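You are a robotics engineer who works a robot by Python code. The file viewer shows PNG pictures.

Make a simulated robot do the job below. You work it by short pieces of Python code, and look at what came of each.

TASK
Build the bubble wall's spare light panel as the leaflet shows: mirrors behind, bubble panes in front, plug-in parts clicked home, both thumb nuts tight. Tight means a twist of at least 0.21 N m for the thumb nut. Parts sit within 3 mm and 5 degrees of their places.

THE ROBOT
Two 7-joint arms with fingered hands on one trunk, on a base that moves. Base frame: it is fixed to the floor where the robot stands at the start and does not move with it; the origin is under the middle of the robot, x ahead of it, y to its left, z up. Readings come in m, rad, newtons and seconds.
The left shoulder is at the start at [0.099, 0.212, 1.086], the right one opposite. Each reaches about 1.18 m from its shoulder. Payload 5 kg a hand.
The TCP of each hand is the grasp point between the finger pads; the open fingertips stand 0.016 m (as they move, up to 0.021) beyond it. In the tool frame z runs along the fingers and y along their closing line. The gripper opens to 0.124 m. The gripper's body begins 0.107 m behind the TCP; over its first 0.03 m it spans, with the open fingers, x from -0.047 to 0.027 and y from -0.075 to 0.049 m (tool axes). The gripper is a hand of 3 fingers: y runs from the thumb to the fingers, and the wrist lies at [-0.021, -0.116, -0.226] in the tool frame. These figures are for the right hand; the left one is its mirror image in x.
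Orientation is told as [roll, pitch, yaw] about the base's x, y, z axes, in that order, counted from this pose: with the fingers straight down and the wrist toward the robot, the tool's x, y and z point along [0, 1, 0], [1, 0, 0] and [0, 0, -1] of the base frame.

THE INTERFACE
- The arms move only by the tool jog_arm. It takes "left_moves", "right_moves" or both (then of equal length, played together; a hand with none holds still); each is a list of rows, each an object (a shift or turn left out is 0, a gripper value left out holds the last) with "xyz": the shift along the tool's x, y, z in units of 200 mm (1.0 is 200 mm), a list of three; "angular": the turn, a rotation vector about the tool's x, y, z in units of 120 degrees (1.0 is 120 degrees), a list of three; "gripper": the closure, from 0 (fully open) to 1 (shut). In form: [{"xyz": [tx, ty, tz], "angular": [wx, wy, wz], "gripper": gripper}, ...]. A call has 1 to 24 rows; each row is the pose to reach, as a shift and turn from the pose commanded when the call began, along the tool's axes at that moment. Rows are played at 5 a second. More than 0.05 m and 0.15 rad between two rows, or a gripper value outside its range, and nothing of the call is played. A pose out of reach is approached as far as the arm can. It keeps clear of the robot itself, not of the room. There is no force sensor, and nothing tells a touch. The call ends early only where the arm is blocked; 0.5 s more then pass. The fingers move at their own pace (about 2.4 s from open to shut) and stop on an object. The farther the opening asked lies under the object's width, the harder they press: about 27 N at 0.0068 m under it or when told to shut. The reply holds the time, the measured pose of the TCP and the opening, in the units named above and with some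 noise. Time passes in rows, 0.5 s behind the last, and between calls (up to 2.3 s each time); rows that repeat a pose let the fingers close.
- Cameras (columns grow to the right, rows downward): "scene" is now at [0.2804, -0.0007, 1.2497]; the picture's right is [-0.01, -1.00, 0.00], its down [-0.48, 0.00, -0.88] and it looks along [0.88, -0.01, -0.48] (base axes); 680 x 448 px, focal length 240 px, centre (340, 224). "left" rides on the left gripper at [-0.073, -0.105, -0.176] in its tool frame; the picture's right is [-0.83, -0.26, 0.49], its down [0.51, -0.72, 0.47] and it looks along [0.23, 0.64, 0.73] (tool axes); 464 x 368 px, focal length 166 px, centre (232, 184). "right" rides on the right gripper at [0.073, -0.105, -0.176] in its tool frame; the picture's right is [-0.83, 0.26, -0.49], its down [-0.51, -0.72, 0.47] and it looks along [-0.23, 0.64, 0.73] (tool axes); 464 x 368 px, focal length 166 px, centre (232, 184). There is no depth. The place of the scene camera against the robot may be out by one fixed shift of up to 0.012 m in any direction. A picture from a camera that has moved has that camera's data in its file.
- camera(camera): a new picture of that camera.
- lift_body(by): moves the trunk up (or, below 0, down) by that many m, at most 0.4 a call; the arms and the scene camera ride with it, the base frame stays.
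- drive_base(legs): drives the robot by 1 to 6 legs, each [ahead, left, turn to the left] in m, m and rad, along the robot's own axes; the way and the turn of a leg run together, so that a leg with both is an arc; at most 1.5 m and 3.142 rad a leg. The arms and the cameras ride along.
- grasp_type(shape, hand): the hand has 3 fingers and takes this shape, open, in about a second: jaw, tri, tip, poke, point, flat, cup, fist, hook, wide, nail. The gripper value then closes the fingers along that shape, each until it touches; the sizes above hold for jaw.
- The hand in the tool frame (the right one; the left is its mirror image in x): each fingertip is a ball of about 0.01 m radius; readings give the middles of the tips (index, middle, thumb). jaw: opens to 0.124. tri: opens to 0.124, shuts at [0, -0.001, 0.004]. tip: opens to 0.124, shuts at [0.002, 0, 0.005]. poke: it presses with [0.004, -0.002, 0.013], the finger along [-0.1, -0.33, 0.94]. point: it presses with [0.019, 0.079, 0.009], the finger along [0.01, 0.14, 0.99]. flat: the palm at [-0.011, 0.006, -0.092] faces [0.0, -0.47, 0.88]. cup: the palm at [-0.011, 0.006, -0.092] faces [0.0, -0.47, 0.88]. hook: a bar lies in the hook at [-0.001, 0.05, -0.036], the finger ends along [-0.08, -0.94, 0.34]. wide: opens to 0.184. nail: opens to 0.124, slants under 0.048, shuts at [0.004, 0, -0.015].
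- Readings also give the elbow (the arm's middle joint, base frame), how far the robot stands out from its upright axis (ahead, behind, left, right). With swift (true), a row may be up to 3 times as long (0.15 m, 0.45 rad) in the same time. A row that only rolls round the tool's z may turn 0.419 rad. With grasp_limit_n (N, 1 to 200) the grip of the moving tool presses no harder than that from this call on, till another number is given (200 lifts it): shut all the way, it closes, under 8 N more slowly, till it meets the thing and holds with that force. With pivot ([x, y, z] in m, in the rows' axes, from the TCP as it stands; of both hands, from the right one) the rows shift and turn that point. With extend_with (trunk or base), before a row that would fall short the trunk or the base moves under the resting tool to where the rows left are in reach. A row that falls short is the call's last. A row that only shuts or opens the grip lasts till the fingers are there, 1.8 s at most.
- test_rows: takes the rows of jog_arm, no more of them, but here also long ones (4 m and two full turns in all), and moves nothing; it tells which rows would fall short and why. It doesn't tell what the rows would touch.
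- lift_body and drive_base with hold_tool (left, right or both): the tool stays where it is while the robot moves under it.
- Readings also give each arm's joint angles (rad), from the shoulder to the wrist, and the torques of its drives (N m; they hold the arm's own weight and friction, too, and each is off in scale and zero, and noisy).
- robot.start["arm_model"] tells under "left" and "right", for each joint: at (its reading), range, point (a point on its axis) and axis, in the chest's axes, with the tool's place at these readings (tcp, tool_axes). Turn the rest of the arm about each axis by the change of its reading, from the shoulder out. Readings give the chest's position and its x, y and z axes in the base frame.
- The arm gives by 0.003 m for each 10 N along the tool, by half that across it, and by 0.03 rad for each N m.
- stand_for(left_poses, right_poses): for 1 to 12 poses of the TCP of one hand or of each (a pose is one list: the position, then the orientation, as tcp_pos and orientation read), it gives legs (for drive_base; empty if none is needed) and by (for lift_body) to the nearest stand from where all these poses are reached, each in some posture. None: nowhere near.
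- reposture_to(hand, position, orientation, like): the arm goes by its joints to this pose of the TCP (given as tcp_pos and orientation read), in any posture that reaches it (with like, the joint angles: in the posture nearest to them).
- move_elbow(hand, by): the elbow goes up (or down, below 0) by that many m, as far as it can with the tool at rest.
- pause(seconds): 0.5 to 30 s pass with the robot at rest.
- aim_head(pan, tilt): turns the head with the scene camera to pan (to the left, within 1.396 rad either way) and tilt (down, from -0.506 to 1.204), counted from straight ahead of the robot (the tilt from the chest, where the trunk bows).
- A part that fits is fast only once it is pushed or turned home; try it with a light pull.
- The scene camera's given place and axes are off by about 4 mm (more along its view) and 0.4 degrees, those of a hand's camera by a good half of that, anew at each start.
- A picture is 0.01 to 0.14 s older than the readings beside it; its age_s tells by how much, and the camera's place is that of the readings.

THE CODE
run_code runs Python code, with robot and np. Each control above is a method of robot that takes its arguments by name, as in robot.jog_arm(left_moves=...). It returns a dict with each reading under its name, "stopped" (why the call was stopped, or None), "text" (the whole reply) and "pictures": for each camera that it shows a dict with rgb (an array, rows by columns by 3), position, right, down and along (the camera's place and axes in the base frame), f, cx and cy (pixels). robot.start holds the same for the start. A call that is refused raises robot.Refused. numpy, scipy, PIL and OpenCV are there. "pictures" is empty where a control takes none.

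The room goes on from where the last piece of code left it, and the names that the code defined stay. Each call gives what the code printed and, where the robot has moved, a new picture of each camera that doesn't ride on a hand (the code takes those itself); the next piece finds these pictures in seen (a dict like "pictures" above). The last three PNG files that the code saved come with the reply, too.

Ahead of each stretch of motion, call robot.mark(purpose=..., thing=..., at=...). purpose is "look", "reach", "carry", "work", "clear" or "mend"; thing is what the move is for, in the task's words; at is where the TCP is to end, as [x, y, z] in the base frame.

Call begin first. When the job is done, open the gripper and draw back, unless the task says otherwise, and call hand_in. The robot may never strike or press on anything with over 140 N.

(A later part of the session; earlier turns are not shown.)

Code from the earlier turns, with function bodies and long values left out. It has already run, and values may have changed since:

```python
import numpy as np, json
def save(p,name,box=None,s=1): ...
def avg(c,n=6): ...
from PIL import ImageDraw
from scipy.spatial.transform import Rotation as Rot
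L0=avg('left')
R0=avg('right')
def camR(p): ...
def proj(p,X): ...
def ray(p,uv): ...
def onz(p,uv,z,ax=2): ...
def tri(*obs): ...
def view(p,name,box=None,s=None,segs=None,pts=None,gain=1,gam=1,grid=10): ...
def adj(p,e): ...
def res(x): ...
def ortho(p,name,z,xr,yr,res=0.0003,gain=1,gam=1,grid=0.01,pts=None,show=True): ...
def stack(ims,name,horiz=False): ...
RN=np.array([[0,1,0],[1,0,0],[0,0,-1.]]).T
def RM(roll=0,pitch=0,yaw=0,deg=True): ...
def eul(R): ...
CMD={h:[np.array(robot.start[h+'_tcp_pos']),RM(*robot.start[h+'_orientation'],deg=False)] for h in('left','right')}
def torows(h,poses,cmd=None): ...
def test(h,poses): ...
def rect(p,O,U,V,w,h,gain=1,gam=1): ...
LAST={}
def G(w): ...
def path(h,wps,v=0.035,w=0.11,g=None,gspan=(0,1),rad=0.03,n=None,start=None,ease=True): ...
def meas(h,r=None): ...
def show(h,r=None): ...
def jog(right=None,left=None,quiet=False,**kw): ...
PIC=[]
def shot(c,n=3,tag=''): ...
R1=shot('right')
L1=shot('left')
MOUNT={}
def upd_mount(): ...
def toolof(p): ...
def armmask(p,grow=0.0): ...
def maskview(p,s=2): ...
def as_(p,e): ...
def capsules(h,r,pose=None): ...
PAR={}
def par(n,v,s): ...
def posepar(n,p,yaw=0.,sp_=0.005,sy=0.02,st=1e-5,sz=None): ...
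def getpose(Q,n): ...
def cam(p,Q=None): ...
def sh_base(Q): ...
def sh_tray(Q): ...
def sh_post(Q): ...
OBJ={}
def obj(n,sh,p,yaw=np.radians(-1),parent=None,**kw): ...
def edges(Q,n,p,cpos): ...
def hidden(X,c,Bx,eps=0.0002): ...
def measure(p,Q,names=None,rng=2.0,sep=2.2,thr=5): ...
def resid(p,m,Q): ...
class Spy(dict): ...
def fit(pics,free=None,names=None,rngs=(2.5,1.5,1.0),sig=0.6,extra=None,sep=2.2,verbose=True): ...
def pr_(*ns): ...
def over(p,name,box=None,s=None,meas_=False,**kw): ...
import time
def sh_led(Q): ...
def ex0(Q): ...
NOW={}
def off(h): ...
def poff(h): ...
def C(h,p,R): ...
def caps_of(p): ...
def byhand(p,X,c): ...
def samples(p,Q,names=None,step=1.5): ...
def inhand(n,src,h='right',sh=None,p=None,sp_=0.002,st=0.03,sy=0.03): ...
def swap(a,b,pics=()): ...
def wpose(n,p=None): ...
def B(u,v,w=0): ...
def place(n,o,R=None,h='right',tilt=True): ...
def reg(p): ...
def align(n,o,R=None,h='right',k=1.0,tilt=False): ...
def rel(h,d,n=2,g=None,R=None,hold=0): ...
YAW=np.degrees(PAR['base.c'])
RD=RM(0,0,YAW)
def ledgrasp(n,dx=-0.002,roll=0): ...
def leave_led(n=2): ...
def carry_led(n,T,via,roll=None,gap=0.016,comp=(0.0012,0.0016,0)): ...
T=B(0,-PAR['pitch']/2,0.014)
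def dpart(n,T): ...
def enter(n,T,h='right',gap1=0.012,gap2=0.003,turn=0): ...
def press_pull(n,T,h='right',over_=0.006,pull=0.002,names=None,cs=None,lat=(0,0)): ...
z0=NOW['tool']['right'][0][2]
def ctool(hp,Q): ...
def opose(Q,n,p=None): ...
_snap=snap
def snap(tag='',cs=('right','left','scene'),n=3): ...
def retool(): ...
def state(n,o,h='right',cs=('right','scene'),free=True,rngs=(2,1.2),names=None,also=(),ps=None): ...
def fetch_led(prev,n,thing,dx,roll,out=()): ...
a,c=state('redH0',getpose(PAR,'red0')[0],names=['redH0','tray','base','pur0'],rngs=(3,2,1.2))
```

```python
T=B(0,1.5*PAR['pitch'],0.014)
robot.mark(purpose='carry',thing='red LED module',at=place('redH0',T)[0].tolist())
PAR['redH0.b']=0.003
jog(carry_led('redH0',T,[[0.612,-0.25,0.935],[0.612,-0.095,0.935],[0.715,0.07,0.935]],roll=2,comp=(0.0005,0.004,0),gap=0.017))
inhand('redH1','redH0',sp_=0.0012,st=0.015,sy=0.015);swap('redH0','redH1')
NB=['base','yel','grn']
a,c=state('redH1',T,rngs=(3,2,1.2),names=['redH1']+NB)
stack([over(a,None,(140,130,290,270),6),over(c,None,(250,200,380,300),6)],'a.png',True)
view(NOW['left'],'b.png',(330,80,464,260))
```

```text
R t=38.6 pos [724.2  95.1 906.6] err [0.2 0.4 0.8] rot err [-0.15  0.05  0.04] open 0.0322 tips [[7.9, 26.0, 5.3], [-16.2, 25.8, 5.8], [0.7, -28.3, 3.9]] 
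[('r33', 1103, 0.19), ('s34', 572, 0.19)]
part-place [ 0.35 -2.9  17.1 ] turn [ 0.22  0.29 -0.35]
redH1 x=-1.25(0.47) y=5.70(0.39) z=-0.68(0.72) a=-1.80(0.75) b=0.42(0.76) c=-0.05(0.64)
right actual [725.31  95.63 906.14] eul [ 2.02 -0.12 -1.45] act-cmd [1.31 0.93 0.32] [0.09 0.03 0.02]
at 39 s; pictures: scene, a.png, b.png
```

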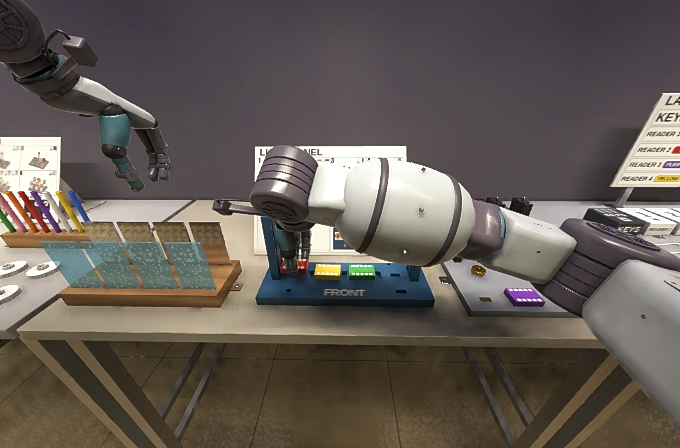

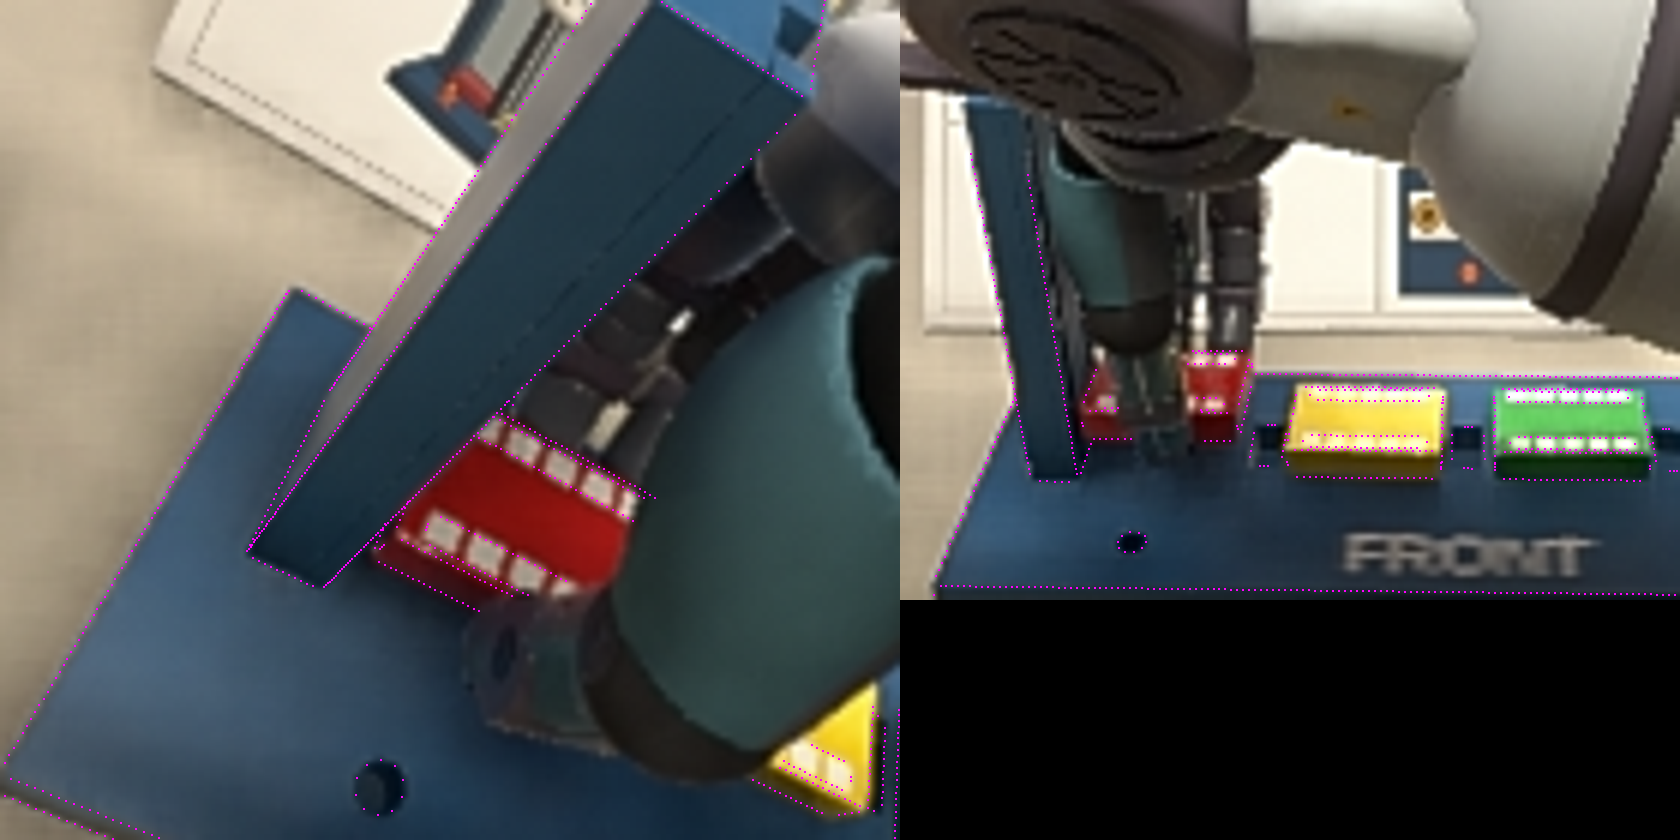

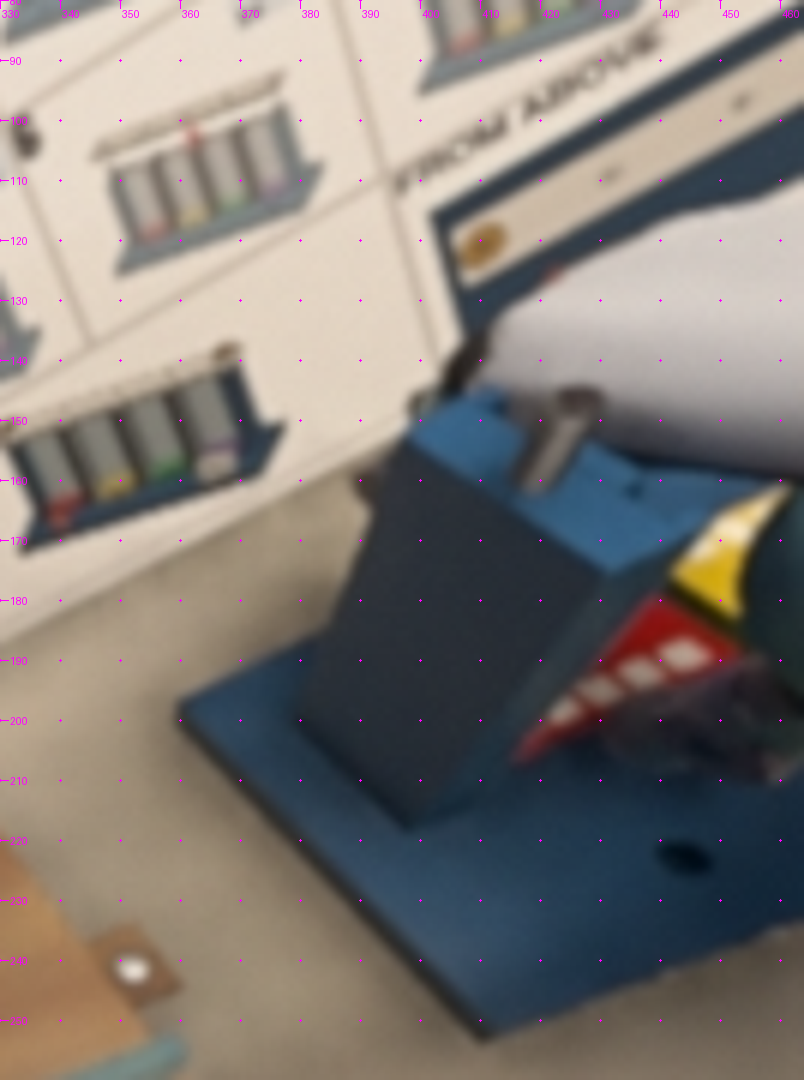

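```python
robot.mark(purpose='work',thing='red LED module',at=place('redH1',T)[0].tolist())
jog(enter('redH1',T))
a,c=state('redH1',T,names=['redH1']+NB);print(LAST['r']['right_joint torques'])
if -dpart('redH1',T)[2]<0.0045 and off('right')[0][2]<0.002:
    ok,ps=press_pull('redH1',T,names=['redH1']+NB,pull=0.003)
a,c=NOW['right'],NOW['scene']
stack([over(a,None,(140,130,290,270),6),over(c,None,(250,200,380,300),6)],'a.png',True)
```

```text
R t=39.7 pos [724.8  98.2 892.1] err [1.1 0.6 0.4] rot err [0.08 0.1  0.04] open 0.0322 tips [[7.9, 26.0, 5.3], [-16.2, 25.8, 5.8], [0.7, -28.3, 3.9]] 
[('r35', 1147, 0.19), ('s36', 509, 0.21)]
part-place [ 0.45 -0.67  1.81] turn [ 0.4   0.19 -0.51]
redH1 x=-1.09(0.47) y=5.64(0.42) z=-0.88(0.76) a=-1.67(0.76) b=0.24(0.76) c=-0.20(0.64)
right actual [725.29  97.92 891.05] eul [ 2.06 -0.05 -1.45] act-cmd [ 1.59  0.31 -0.68] [0.14 0.1  0.02]
[52.19, -2.63, 22.95, 2.7, -1.16, -0.4, -0.42]
[('r37', 1177, 0.18), ('s38', 501, 0.21)]
part-place [ 0.24 -0.05 -0.05] turn [ 0.38  0.08 -0.24]
redH1 x=-1.13(0.47) y=5.70(0.41) z=-0.77(0.74) a=-1.93(0.75) b=0.14(0.75) c=-0.01(0.63)
right actual [725.14  98.48 889.04] eul [ 2.31 -0.05 -1.36] act-cmd [1.44 0.88 5.81] [0.39 0.1  0.11]
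tq [41.34, -3.88, 13.47, 1.44, 0.33, 0.0, -0.7]
[('r39', 1138, 0.23), ('s40', 505, 0.2)]
part-place [ 0.26 -0.06  0.07] turn [ 0.14 -0.02 -0.36]
redH1 x=-1.31(0.48) y=5.79(0.48) z=-1.06(0.76) a=-1.91(0.76) b=0.07(0.76) c=-0.07(0.65)
right actual [725.34  98.36 889.49] eul [ 2.06 -0.09 -1.42] act-cmd [ 1.63  0.76 -2.56] [0.13 0.06 0.05]
tq [52.4, -4.0, 23.18, 2.15, -1.44, -0.47, -0.42]
pull: hand rose 0.44 mm, lag -2.56 mm
at 42 s; pictures: scene, a.png
```

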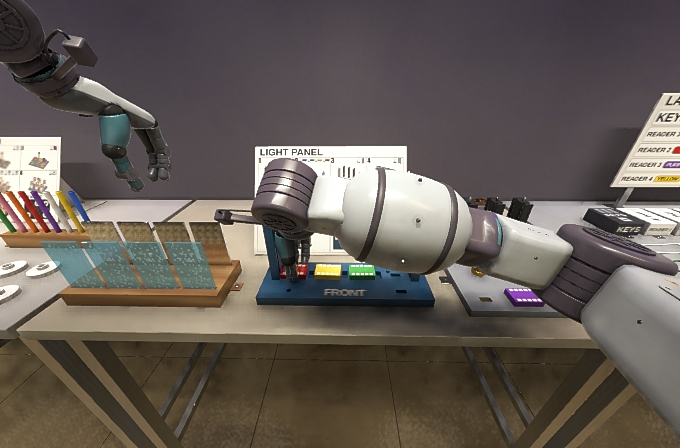

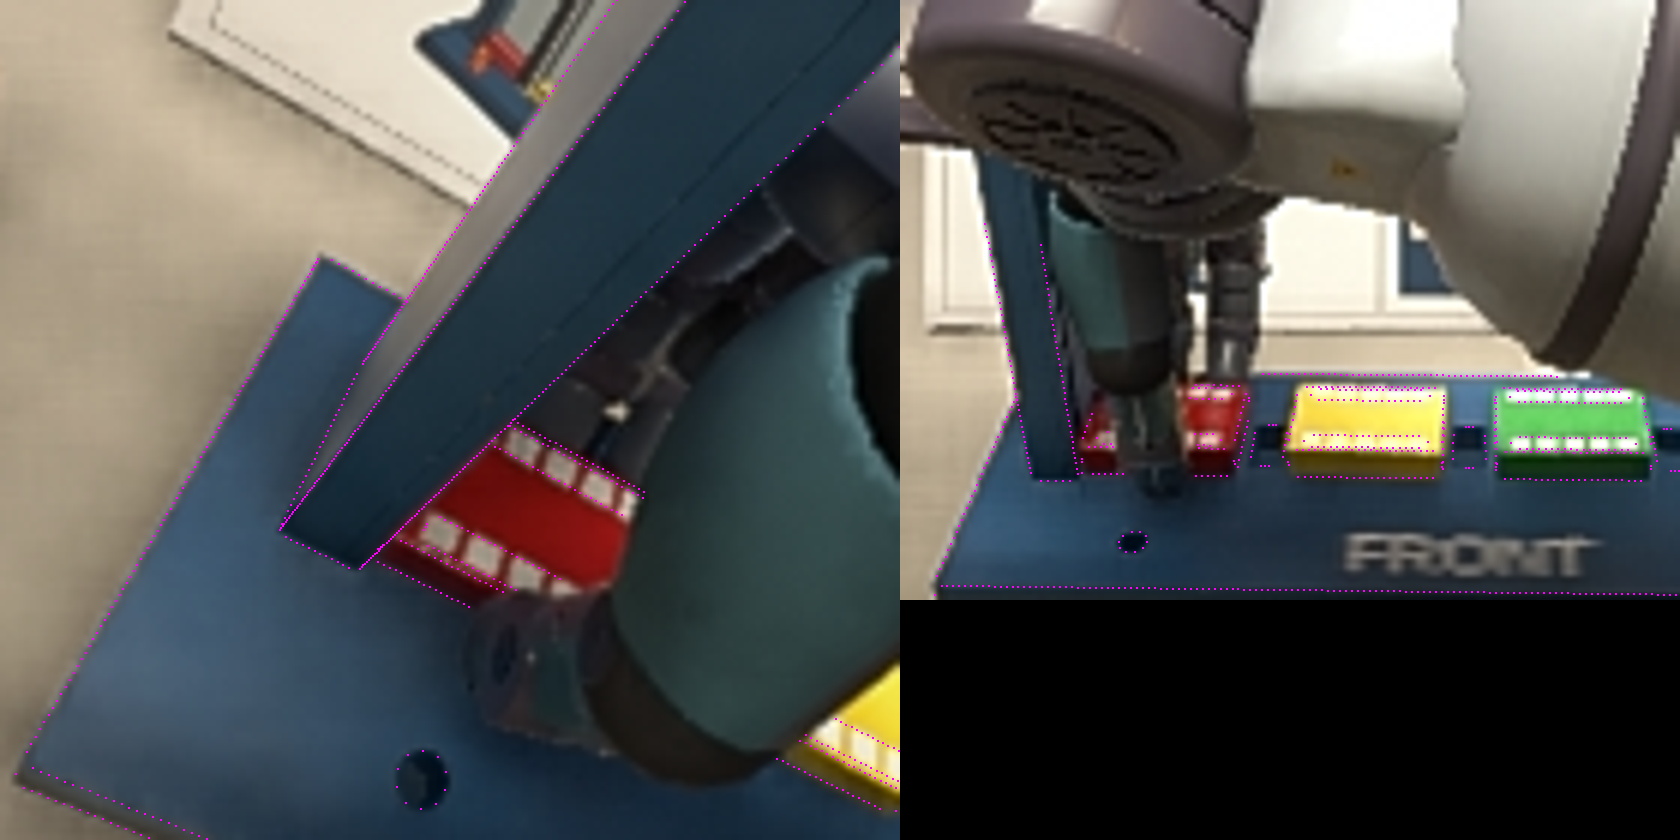

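```python
obj('red',sh_led,(0,1.5*PAR['pitch'],0.014),yaw=0,parent='base',sp_=0.0007);swap('redH1','red');NB=['base','yel','grn','red']
def ledgrasp(n,dx=-0.002,roll=0):
    o=getpose(PAR,n)[0]; return np.array([o[0]-0.0003,o[1]-dx,o[2]+0.0010]),RM(roll,0,YAW)
fetch_led('red LED module','pur0','purple LED module',-0.0138,-4.5)
inhand('purH0','pur0',p=dict(tool={'right':meas('right')}));swap('pur0','purH0')
a,c=state('purH0',getpose(PAR,'pur0')[0],names=['purH0','tray','base'],rngs=(3,2,1.2))
stack([over(a,None,(150,160,270,270),6),over(c,None,(480,255,580,325),7)],'a.png',True)
```

```text
R t=48.2 pos [ 647.9 -366.1  884.4] err [ 1.4 -0.2  0.6] rot err [ 0.25 -0.29 -0.01] open 0.0355 tips [[6.7, 26.5, 4.3], [-16.7, 26.2, 4.9], [1.0, -26.8, 2.5]] 
[('r41', 1322, 0.13), ('s42', 1110, 0.18)]
part-place [ 0.13 -0.26 -0.31] turn [-0.44  0.02 -0.78]
purH0 x=-0.64(0.60) y=-12.34(0.37) z=-3.09(0.90) a=3.79(1.02) b=0.43(1.06) c=-0.73(0.69)
right actual [ 648.43 -367.05  884.7 ] eul [-4.23 -0.35 -1.16] act-cmd [ 1.9  -1.14  0.87] [ 0.26 -0.36 -0.02]
at 48 s; pictures: scene, a.png
```

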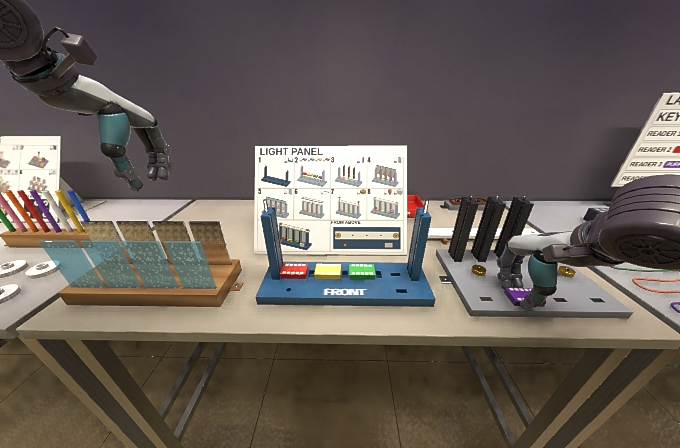

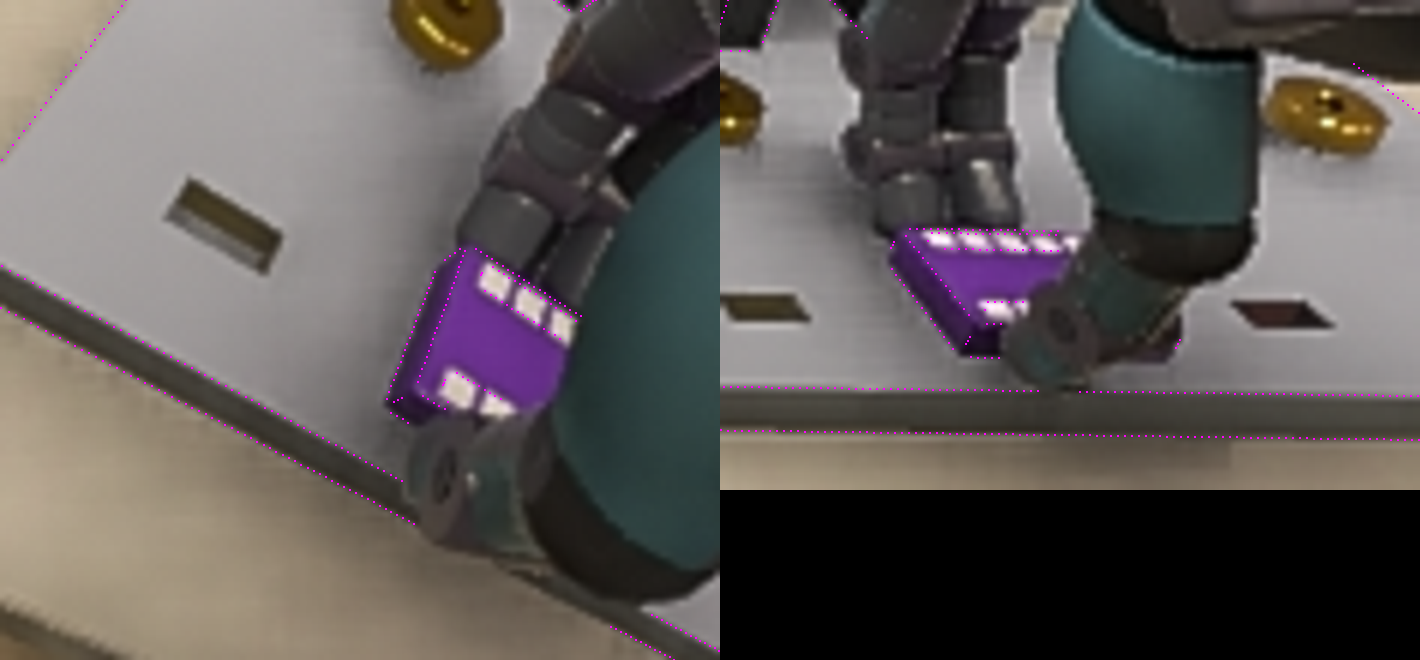

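```python
T=B(0,-1.5*PAR['pitch'],0.014)
robot.mark(purpose='carry',thing='purple LED module',at=place('purH0',T)[0].tolist())
PAR['purH0.a']=np.radians(4.2);PAR['purH0.c']=-0.005
pr=carry_led('purH0',T,[[0.612,-0.26,0.935],[0.612,-0.085,0.935],[0.712,-0.092,0.935]],roll=-4,comp=(0.0005,-0.005,0),gap=0.017)
r=jog(pr[:2])
if r['right_opening']>0.031:
    jog(pr[2:])
    inhand('purH1','purH0',sp_=0.0012,st=0.015,sy=0.015);swap('purH0','purH1')
    a,c=state('purH1',T,rngs=(3,2,1.2),names=['purH1']+NB)
    stack([over(a,None,(140,130,290,270),6),over(c,None,(330,200,460,300),6)],'a.png',True)
```

```text
R t=49.1 pos [ 649.  -365.4  899. ] err [ 2.5  0.5 -0.8] rot err [0.2  0.05 0.1 ] open 0.0329 tips [[8.7, 26.2, 5.6], [-16.7, 26.2, 4.9], [1.0, -26.8, 2.5]] 
R t=52.2 pos [ 721.2 -112.1  906.6] err [ 1.6  0.6 -1.1] rot err [ 0.13 -0.05 -0.16] open 0.0322 tips [[8.8, 26.0, 5.1], [-16.7, 26.2, 4.9], [0.7, -28.0, 4.6]] 
[('r43', 1449, 0.23), ('s44', 719, 0.21)]
part-place [ 1.5   3.77 14.45] turn [-0.3  -0.1   0.13]
purH1 x=-0.39(0.59) y=-12.55(0.36) z=-4.38(0.81) a=3.80(0.70) b=0.35(0.75) c=-0.15(0.62)
right actual [ 721.4  -113.62  906.49] eul [-4.1  -0.43 -0.83] act-cmd [ 1.82 -0.96 -1.26] [ 0.11 -0.03 -0.02]
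at 52 s; pictures: scene, a.png
```

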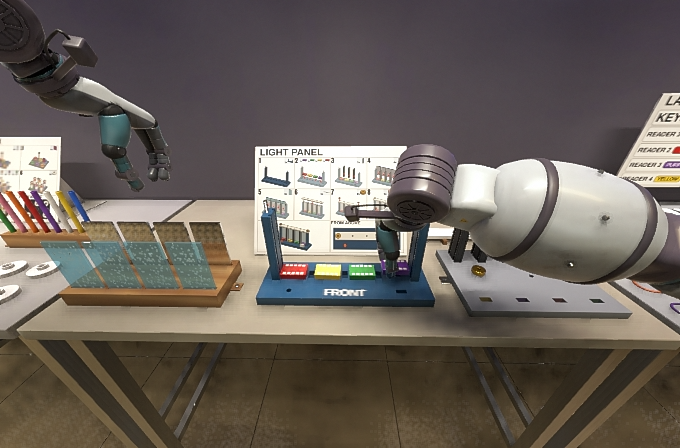

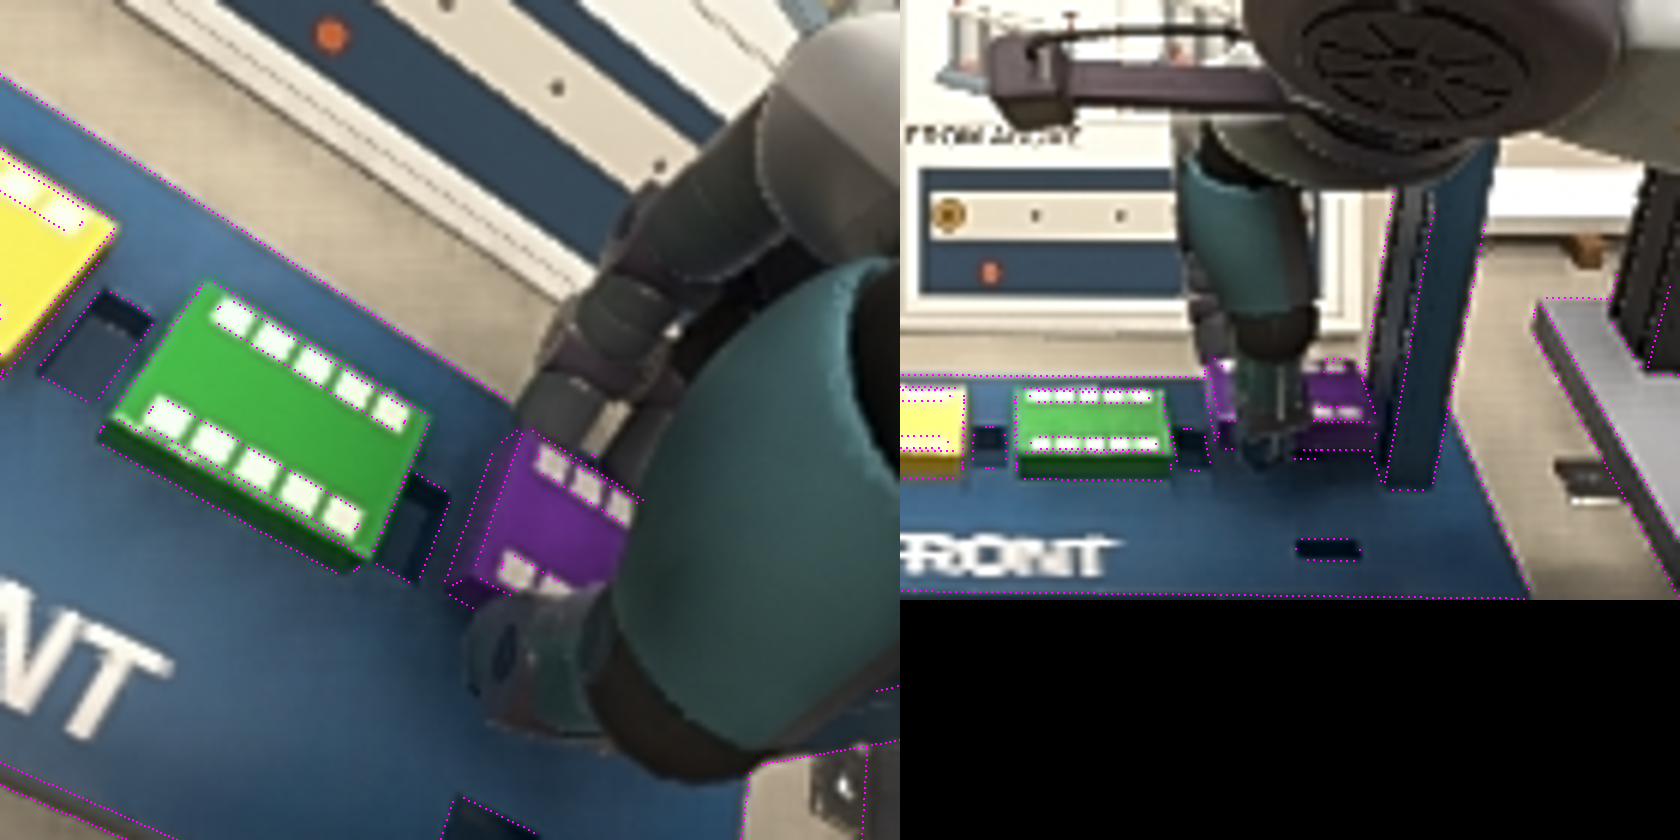

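```python
PAR['purH1.x']=-0.0008;PAR['purH1.y']=-0.01225;PAR['purH1.z']=-0.0037
robot.mark(purpose='work',thing='purple LED module',at=place('purH1',T)[0].tolist())
jog(enter('purH1',T))
a,c=state('purH1',T,names=['purH1']+NB);print(LAST['r']['right_joint torques'])
if -dpart('purH1',T)[2]<0.005 and off('right')[0][2]<0.002:
    ok,ps=press_pull('purH1',T,names=['purH1']+NB,pull=0.003)
a,c=NOW['right'],NOW['scene']
stack([over(a,None,(140,130,290,270),6),over(c,None,(330,200,460,300),6)],'a.png',True)
```

```text
R t=53.3 pos [ 720.9 -115.9  895.2] err [ 2.5  0.9 -0.4] rot err [ 0.13 -0.17 -0.16] open 0.0323 tips [[8.8, 26.0, 5.1], [-16.7, 26.2, 4.9], [0.7, -28.0, 4.6]] 
[('r45', 1476, 0.22), ('s46', 694, 0.21)]
part-place [0.78 0.27 3.98] turn [-0.53 -0.11  0.45]
purH1 x=-0.39(0.59) y=-12.75(0.38) z=-4.16(0.87) a=3.57(0.74) b=0.39(0.77) c=0.17(0.63)
right actual [ 720.61 -116.92  895.78] eul [-4.1  -0.51 -0.83] act-cmd [ 2.2  -0.17  0.14] [ 0.1  -0.11 -0.01]
[44.4, -0.68, 20.51, 1.64, -0.8, -0.61, -0.42]
[('r47', 1492, 0.22), ('s48', 682, 0.2)]
part-place [ 0.76 -0.3  -0.88] turn [-0.06 -0.36  0.21]
purH1 x=0.14(0.60) y=-13.17(0.37) z=-3.80(0.89) a=3.85(0.73) b=0.36(0.77) c=-0.05(0.64)
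right actual [ 720.04 -117.1   890.56] eul [-3.91 -0.72 -0.85] act-cmd [ 1.64 -0.35  4.76] [ 0.28 -0.31 -0.03]
tq [35.62, -2.04, 14.62, 2.36, 0.84, -0.31, -0.53]
[('r49', 1503, 0.23), ('s50', 692, 0.2)]
part-place [ 0.79 -0.4  -0.8 ] turn [-0.04 -0.27  0.38]
purH1 x=0.05(0.57) y=-13.02(0.34) z=-3.89(0.82) a=3.96(0.69) b=0.39(0.75) c=0.04(0.59)
right actual [ 720.14 -117.34  890.73] eul [-4.   -0.66 -0.77] act-cmd [ 1.73 -0.59 -2.84] [ 0.2  -0.26  0.05]
tq [47.55, -1.68, 22.72, 2.33, -0.64, -0.51, -0.51]
pull: hand rose 0.16 mm, lag -2.84 mm
at 55 s; pictures: scene, a.png
```

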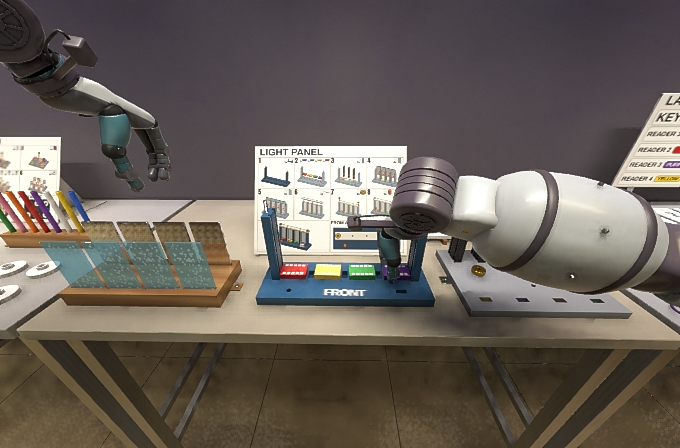

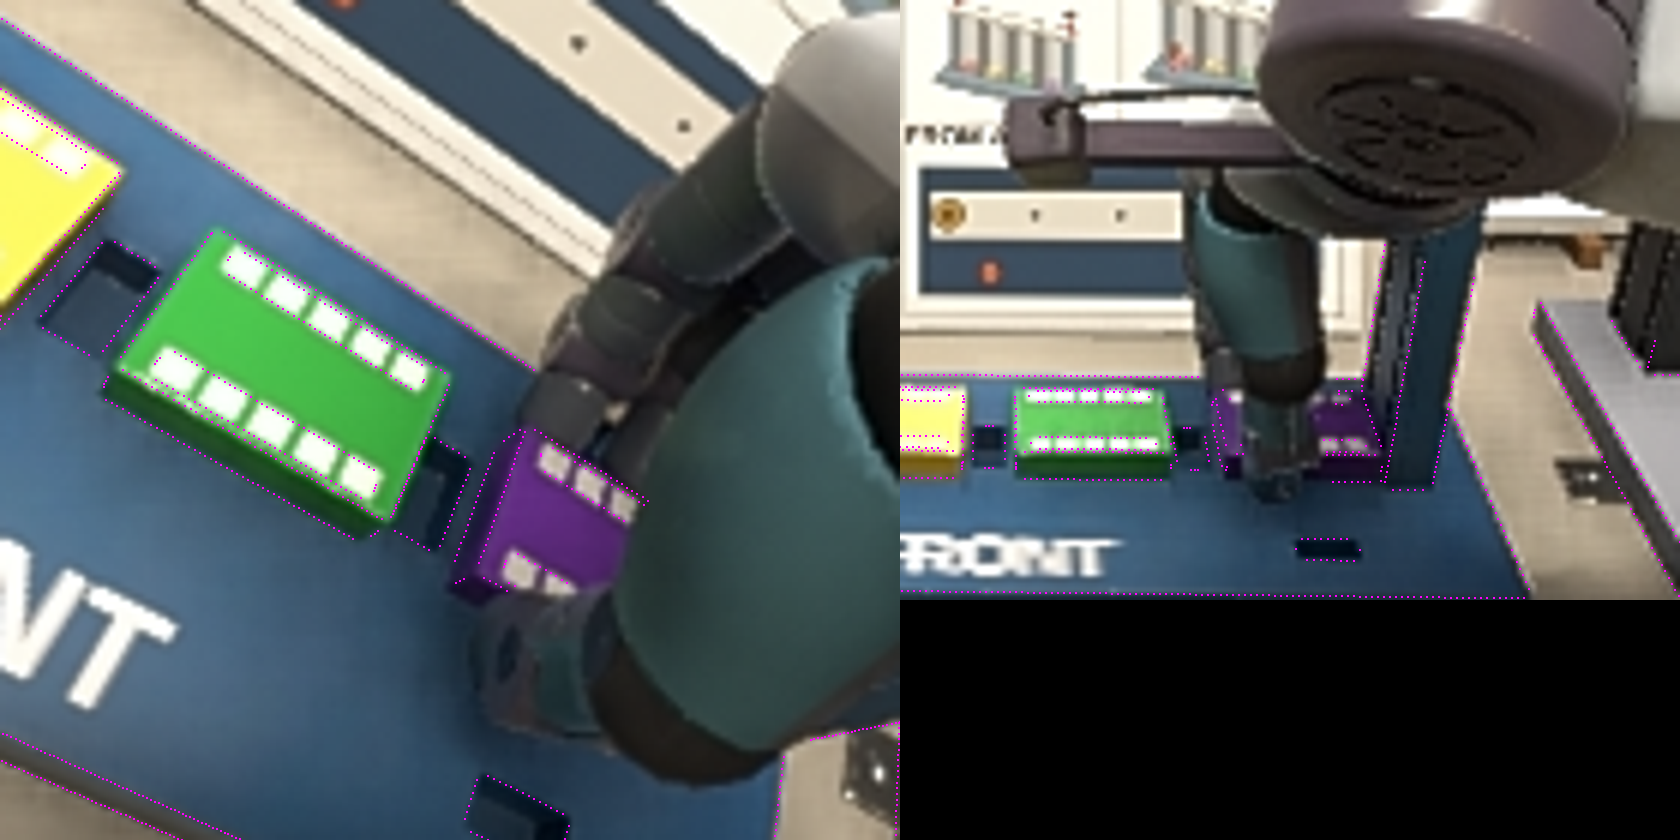

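```python
obj('pur',sh_led,(0,-1.5*PAR['pitch'],0.014),yaw=0,parent='base',sp_=0.0007);swap('purH1','pur');NB=['base','yel','grn','red','pur']
sub=[p for p in PIC if p['id'] in (0,1,2,3,4,5,6,8,9,11,19,20,21,22,31,32,33,41,42,43,44,45)]
ids={p['id'] for p in sub}
def ex1(Q): return ex0(Q)+[(Q['led.h']-Q[n+'.z'])/0.0003 for n in('yel','grn','red')]
t=time.time();fit(sub,free=lambda k:not(k.startswith('pic') and int(k[3:].split('.')[0]) not in ids) and 'H' not in k,names=NB+['tray','yel0','pur0','red0','grn0','post0_0','post1_0','post2_0'],extra=ex1,rngs=(1.5,1.0));print(time.time()-t)
pr_('scene','left','right','base','pitch','b','ep','st','ls','ps','ds','ks','led','lp','tray','tr','po','yel','grn','red','post0_0','post1_0','post2_0')
p=[q for q in PIC if q['id']==41][0];p2=[q for q in PIC if q['id']==31][0]
stack([over(p,None,(150,40,330,200),5,gam=0.55),over(p2,None,(120,20,300,180),5,gam=0.55)],'a.png',True)
stack([view(p,'tmp_.jpg',(150,40,330,200),5,gam=0.55),view(p2,'tmp_.jpg',(120,20,300,180),5,gam=0.55)],'b.png',True)
```

```text
[('s0', 1943, 0.2), ('l1', 425, 0.14), ('r2', 860, 0.13), ('r3', 1456, 0.12), ('l4', 384, 0.17), ('s5', 1705, 0.2), ('r6', 1882, 0.12), ('r8', 1292, 0.2), ('l9', 358, 0.16), ('r11', 1280, 0.23), ('r19', 1621, 0.16), ('s20', 1740, 0.2), ('r21', 1465, 0.16), ('s22', 1072, 0.18), ('r31', 1597, 0.14), ('s32', 1673, 0.19), ('r33', 1110, 0.16), ('r41', 1795, 0.14), ('s42', 1529, 0.2), ('r43', 1578, 0.15), ('s44', 1050, 0.19), ('r45', 1596, 0.13)]
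26.89864492416382
scene e0=2.59(1.17) e1=-0.11(1.18) e2=7.89(1.15) e3=2.04(0.99) e4=-8.93(0.94) e5=0.52(0.52) bias=-0.11(0.02)
left e0=-0.29(1.16) e1=-1.69(1.15) e2=-0.81(1.16) e3=-0.57(1.47) e4=-0.68(1.27) e5=1.96(1.31) bias=-0.28(0.04)
right e0=-1.73(1.07) e1=0.06(1.08) e2=-0.02(1.08) e3=-3.21(0.75) e4=-0.54(0.62) e5=4.08(0.74) bias=-0.12(0.02)
base x=721.49(1.08) y=-12.92(1.06) z=875.29(1.08) c=-1.16(0.05)
pitch =78.10(0.09)
b u0=-75.00(0.09) u1=44.82(0.12) v=185.09(0.16) t=21.89(0.16)
ep u=21.91(0.06) v0=147.20(0.13) v1=164.99(0.15) h=159.99(0.17)
st v=158.19(0.15) h=26.95(4.00) r=4.11(0.06)
ls u=5.22(0.08) v=11.30(0.10)
ps u=12.32(0.09) v=6.29(0.07)
ds x=-52.98(0.11) y=-120.06(0.16) u=5.28(0.08) v=11.30(0.11)
ks x=-53.11(0.15) y=120.13(0.17) r=5.33(0.10)
led u=18.81(0.06) v=28.83(0.06) h=13.47(0.11)
lp u=13.63(0.19) v=10.00(0.30) a=0.18(0.01) b=0.21(0.03)
tray x=721.61(1.13) y=-418.02(1.10) z=869.18(1.08) c=-1.17(0.06)
tr u=104.87(0.19) v=155.05(0.20) t=17.65(0.17)
po u=21.91(0.14) v=8.82(0.06) h=158.99(0.23)
yel x=0.24(0.15) y=39.10(0.12) z=13.73(0.21) c=-1.42(0.22)
grn x=0.11(0.13) y=-39.01(0.11) z=13.74(0.14) c=0.25(0.23)
red x=0.25(0.17) y=117.31(0.21) z=13.66(0.23) c=-0.94(0.23)
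post0_0 x=794.17(1.11) y=-299.35(1.07) z=1028.58(1.07) c=-1.40(0.24)
post1_0 x=792.82(1.12) y=-359.41(1.08) z=1028.59(1.07) c=-1.04(0.27)
post2_0 x=791.67(1.13) y=-419.44(1.09) z=1028.59(1.07) c=-0.94(0.30)
at 55 s; pictures: a.png, b.png
```

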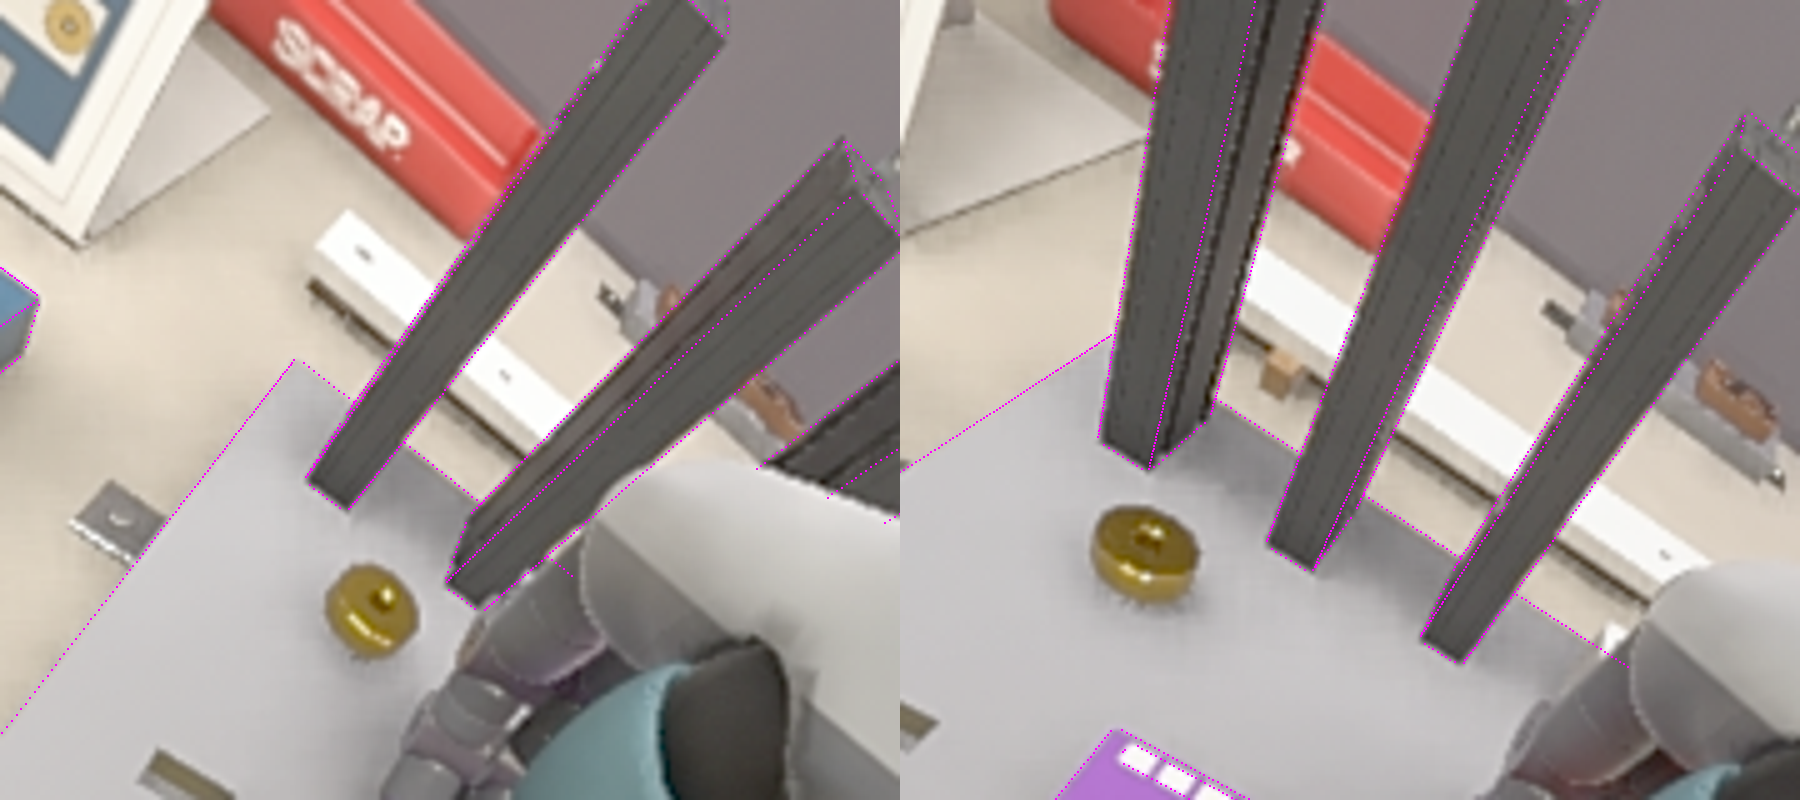

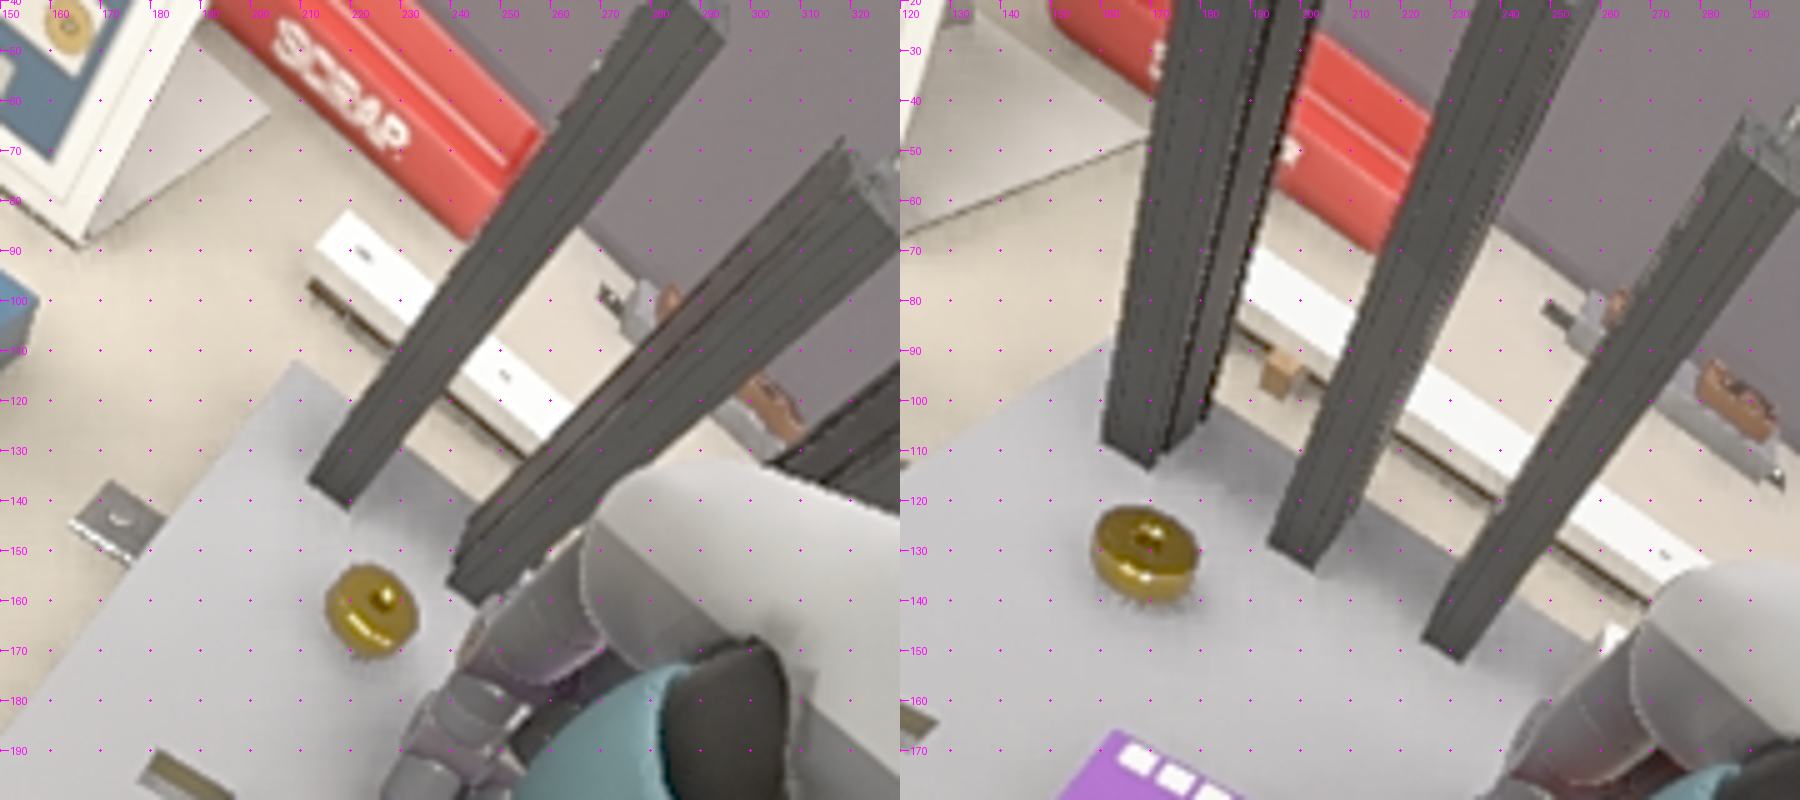

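```python
def tipsover(p,box,s=10,r=0.009,gam=0.6):
    im=view(p,'tmp_.jpg',box,s,grid=0,gam=gam);d=ImageDraw.Draw(im);c=cam(p);h=p['cam'];tp,tR=ctool(p,PAR)
    for t in p['r'][h+'_fingertips']:
        X=tp+tR@np.array(t);dd=X-c['position'];dd/=np.linalg.norm(dd);e1=np.cross(dd,[0,0,1]);e1/=np.linalg.norm(e1);e2=np.cross(dd,e1)
        for an in np.linspace(0,2*np.pi,40):
            q=(proj(c,X+r*(np.cos(an)*e1+np.sin(an)*e2))[0]-box[:2])*s;d.rectangle([q[0]-.5,q[1]-.5,q[0]+.5,q[1]+.5],fill=(255,0,255))
    return im
stack([stack_ for stack_ in [tipsover(R1,(220,165,270,215),12),tipsover(R0,(225,155,275,205),12)]],'a.png',True)
stack([tipsover(L1,(200,175,250,225),12),tipsover(L0,(195,155,245,205),12)],'b.png',True)
print(MOUNT)
```

```text
{'left': (array([-0.0705, -0.1041, -0.1765]), array([[-0.8296,  0.5081,  0.2314],
       [-0.2633, -0.7215,  0.6404],
       [ 0.4923,  0.4703,  0.7324]]), 24), 'right': (array([ 0.0728, -0.1048, -0.1755]), array([[-0.83  , -0.5074, -0.2317],
       [ 0.2621, -0.7215,  0.6409],
       [-0.4923,  0.4713,  0.7318]]), 24)}
at 55 s; pictures: a.png, b.png
```

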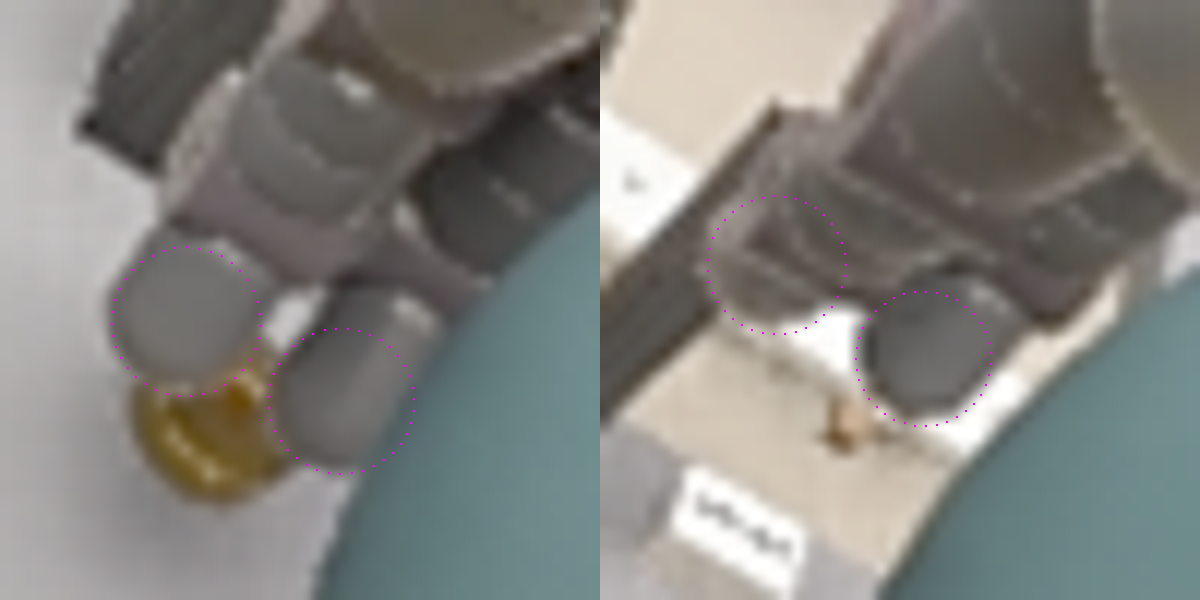

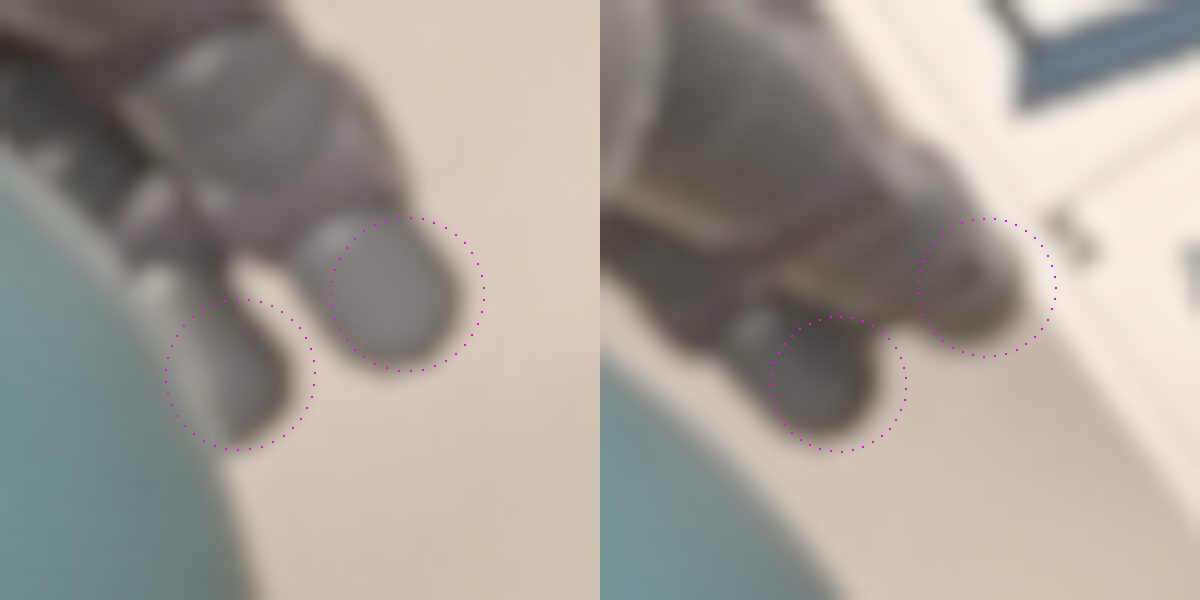

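```python
YAW=np.degrees(PAR['base.c']); RD=RM(0,0,YAW)
def postgrasp(n):
    o=getpose(PAR,n)[0]; return o+np.array([0.0006,0.0040,-0.018])
gp=postgrasp('post0_0')
p0=CMD['right'][0]+[0,0,off('right')[0][2]];R0_=CMD['right'][1]
full=path('right',[(p0+[0,0.004,0.03],R0_,0.015),(p0+[0.005,0.012,0.215],RD,0.035),(gp+[0,0,0.095],RD,0.04),(gp-[0.001,0,0],RD)],start=(p0,R0_),g=(G(0.052),G(0.064)),v=0.04)
print(test('right',full[:24]));
for q in full: print(np.round(q[0]*1000),end=' ')
robot.mark(purpose='clear',thing='purple LED module',at=(p0+[0,0.005,0.04]).tolist())
jog([(p0,R0_,G(0.042)),(p0,R0_,G(0.050))]+full[:1],quiet=True)
robot.mark(purpose='reach',thing='first post',at=gp.tolist())
jog(full[1:]+full[-1:])
a,c=snap('post0 pre',('right','scene'))
fit([a,c],free=['pic%d'%a['id'],'pic%d'%c['id'],'pur'],names=NB+['tray','post0_0','post1_0','post2_0'],rngs=(2,1.2));retool();poff('right');print(gp);pr_('pur')
stack([over(a,None,(140,140,300,320),5,gam=0.6),over(c,None,(350,150,520,310),5,gam=0.7)],'a.png',True)
```

```text
every row is in reach
right fingertips at the last pose, as now bent (base frame): [[0.821, -0.288, 1.006], [0.821, -0.311, 1.006], [0.768, -0.295, 1.007]]
[ 718. -114.  912.] [ 719. -112.  946.] [ 720. -110.  985.] [ 721. -108. 1024.] [ 722. -107. 1062.] [ 727. -115. 1098.] [ 740. -149. 1106.] [ 754. -185. 1106.] [ 767. -222. 1106.] [ 781. -258. 1106.] [ 792. -290. 1091.] [ 794. -295. 1053.] [ 794. -295. 1024.] [ 794. -295. 1011.] R t=59.8 pos [ 794.2 -296.  1009.6] err [ 0.4 -0.7 -1. ] rot err [ 0.17 -0.12 -0.1 ] open 0.0625 tips [[8.9, 41.1, 4.8], [-15.9, 40.9, 5.2], [0.4, -42.5, 3.1]] 
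[('r51', 896, 0.18), ('s52', 1576, 0.2)]
right actual [ 794.81 -295.64 1009.47] eul [ 0.1  -0.13 -1.3 ] act-cmd [ 1.04 -0.29 -1.1 ] [ 0.1  -0.13 -0.14]
[ 0.7948 -0.2953  1.0106]
pur x=-0.09(0.56) y=-117.15(0.28) z=13.78(0.46) c=0.14(0.89)
at 60 s; pictures: scene, a.png
```

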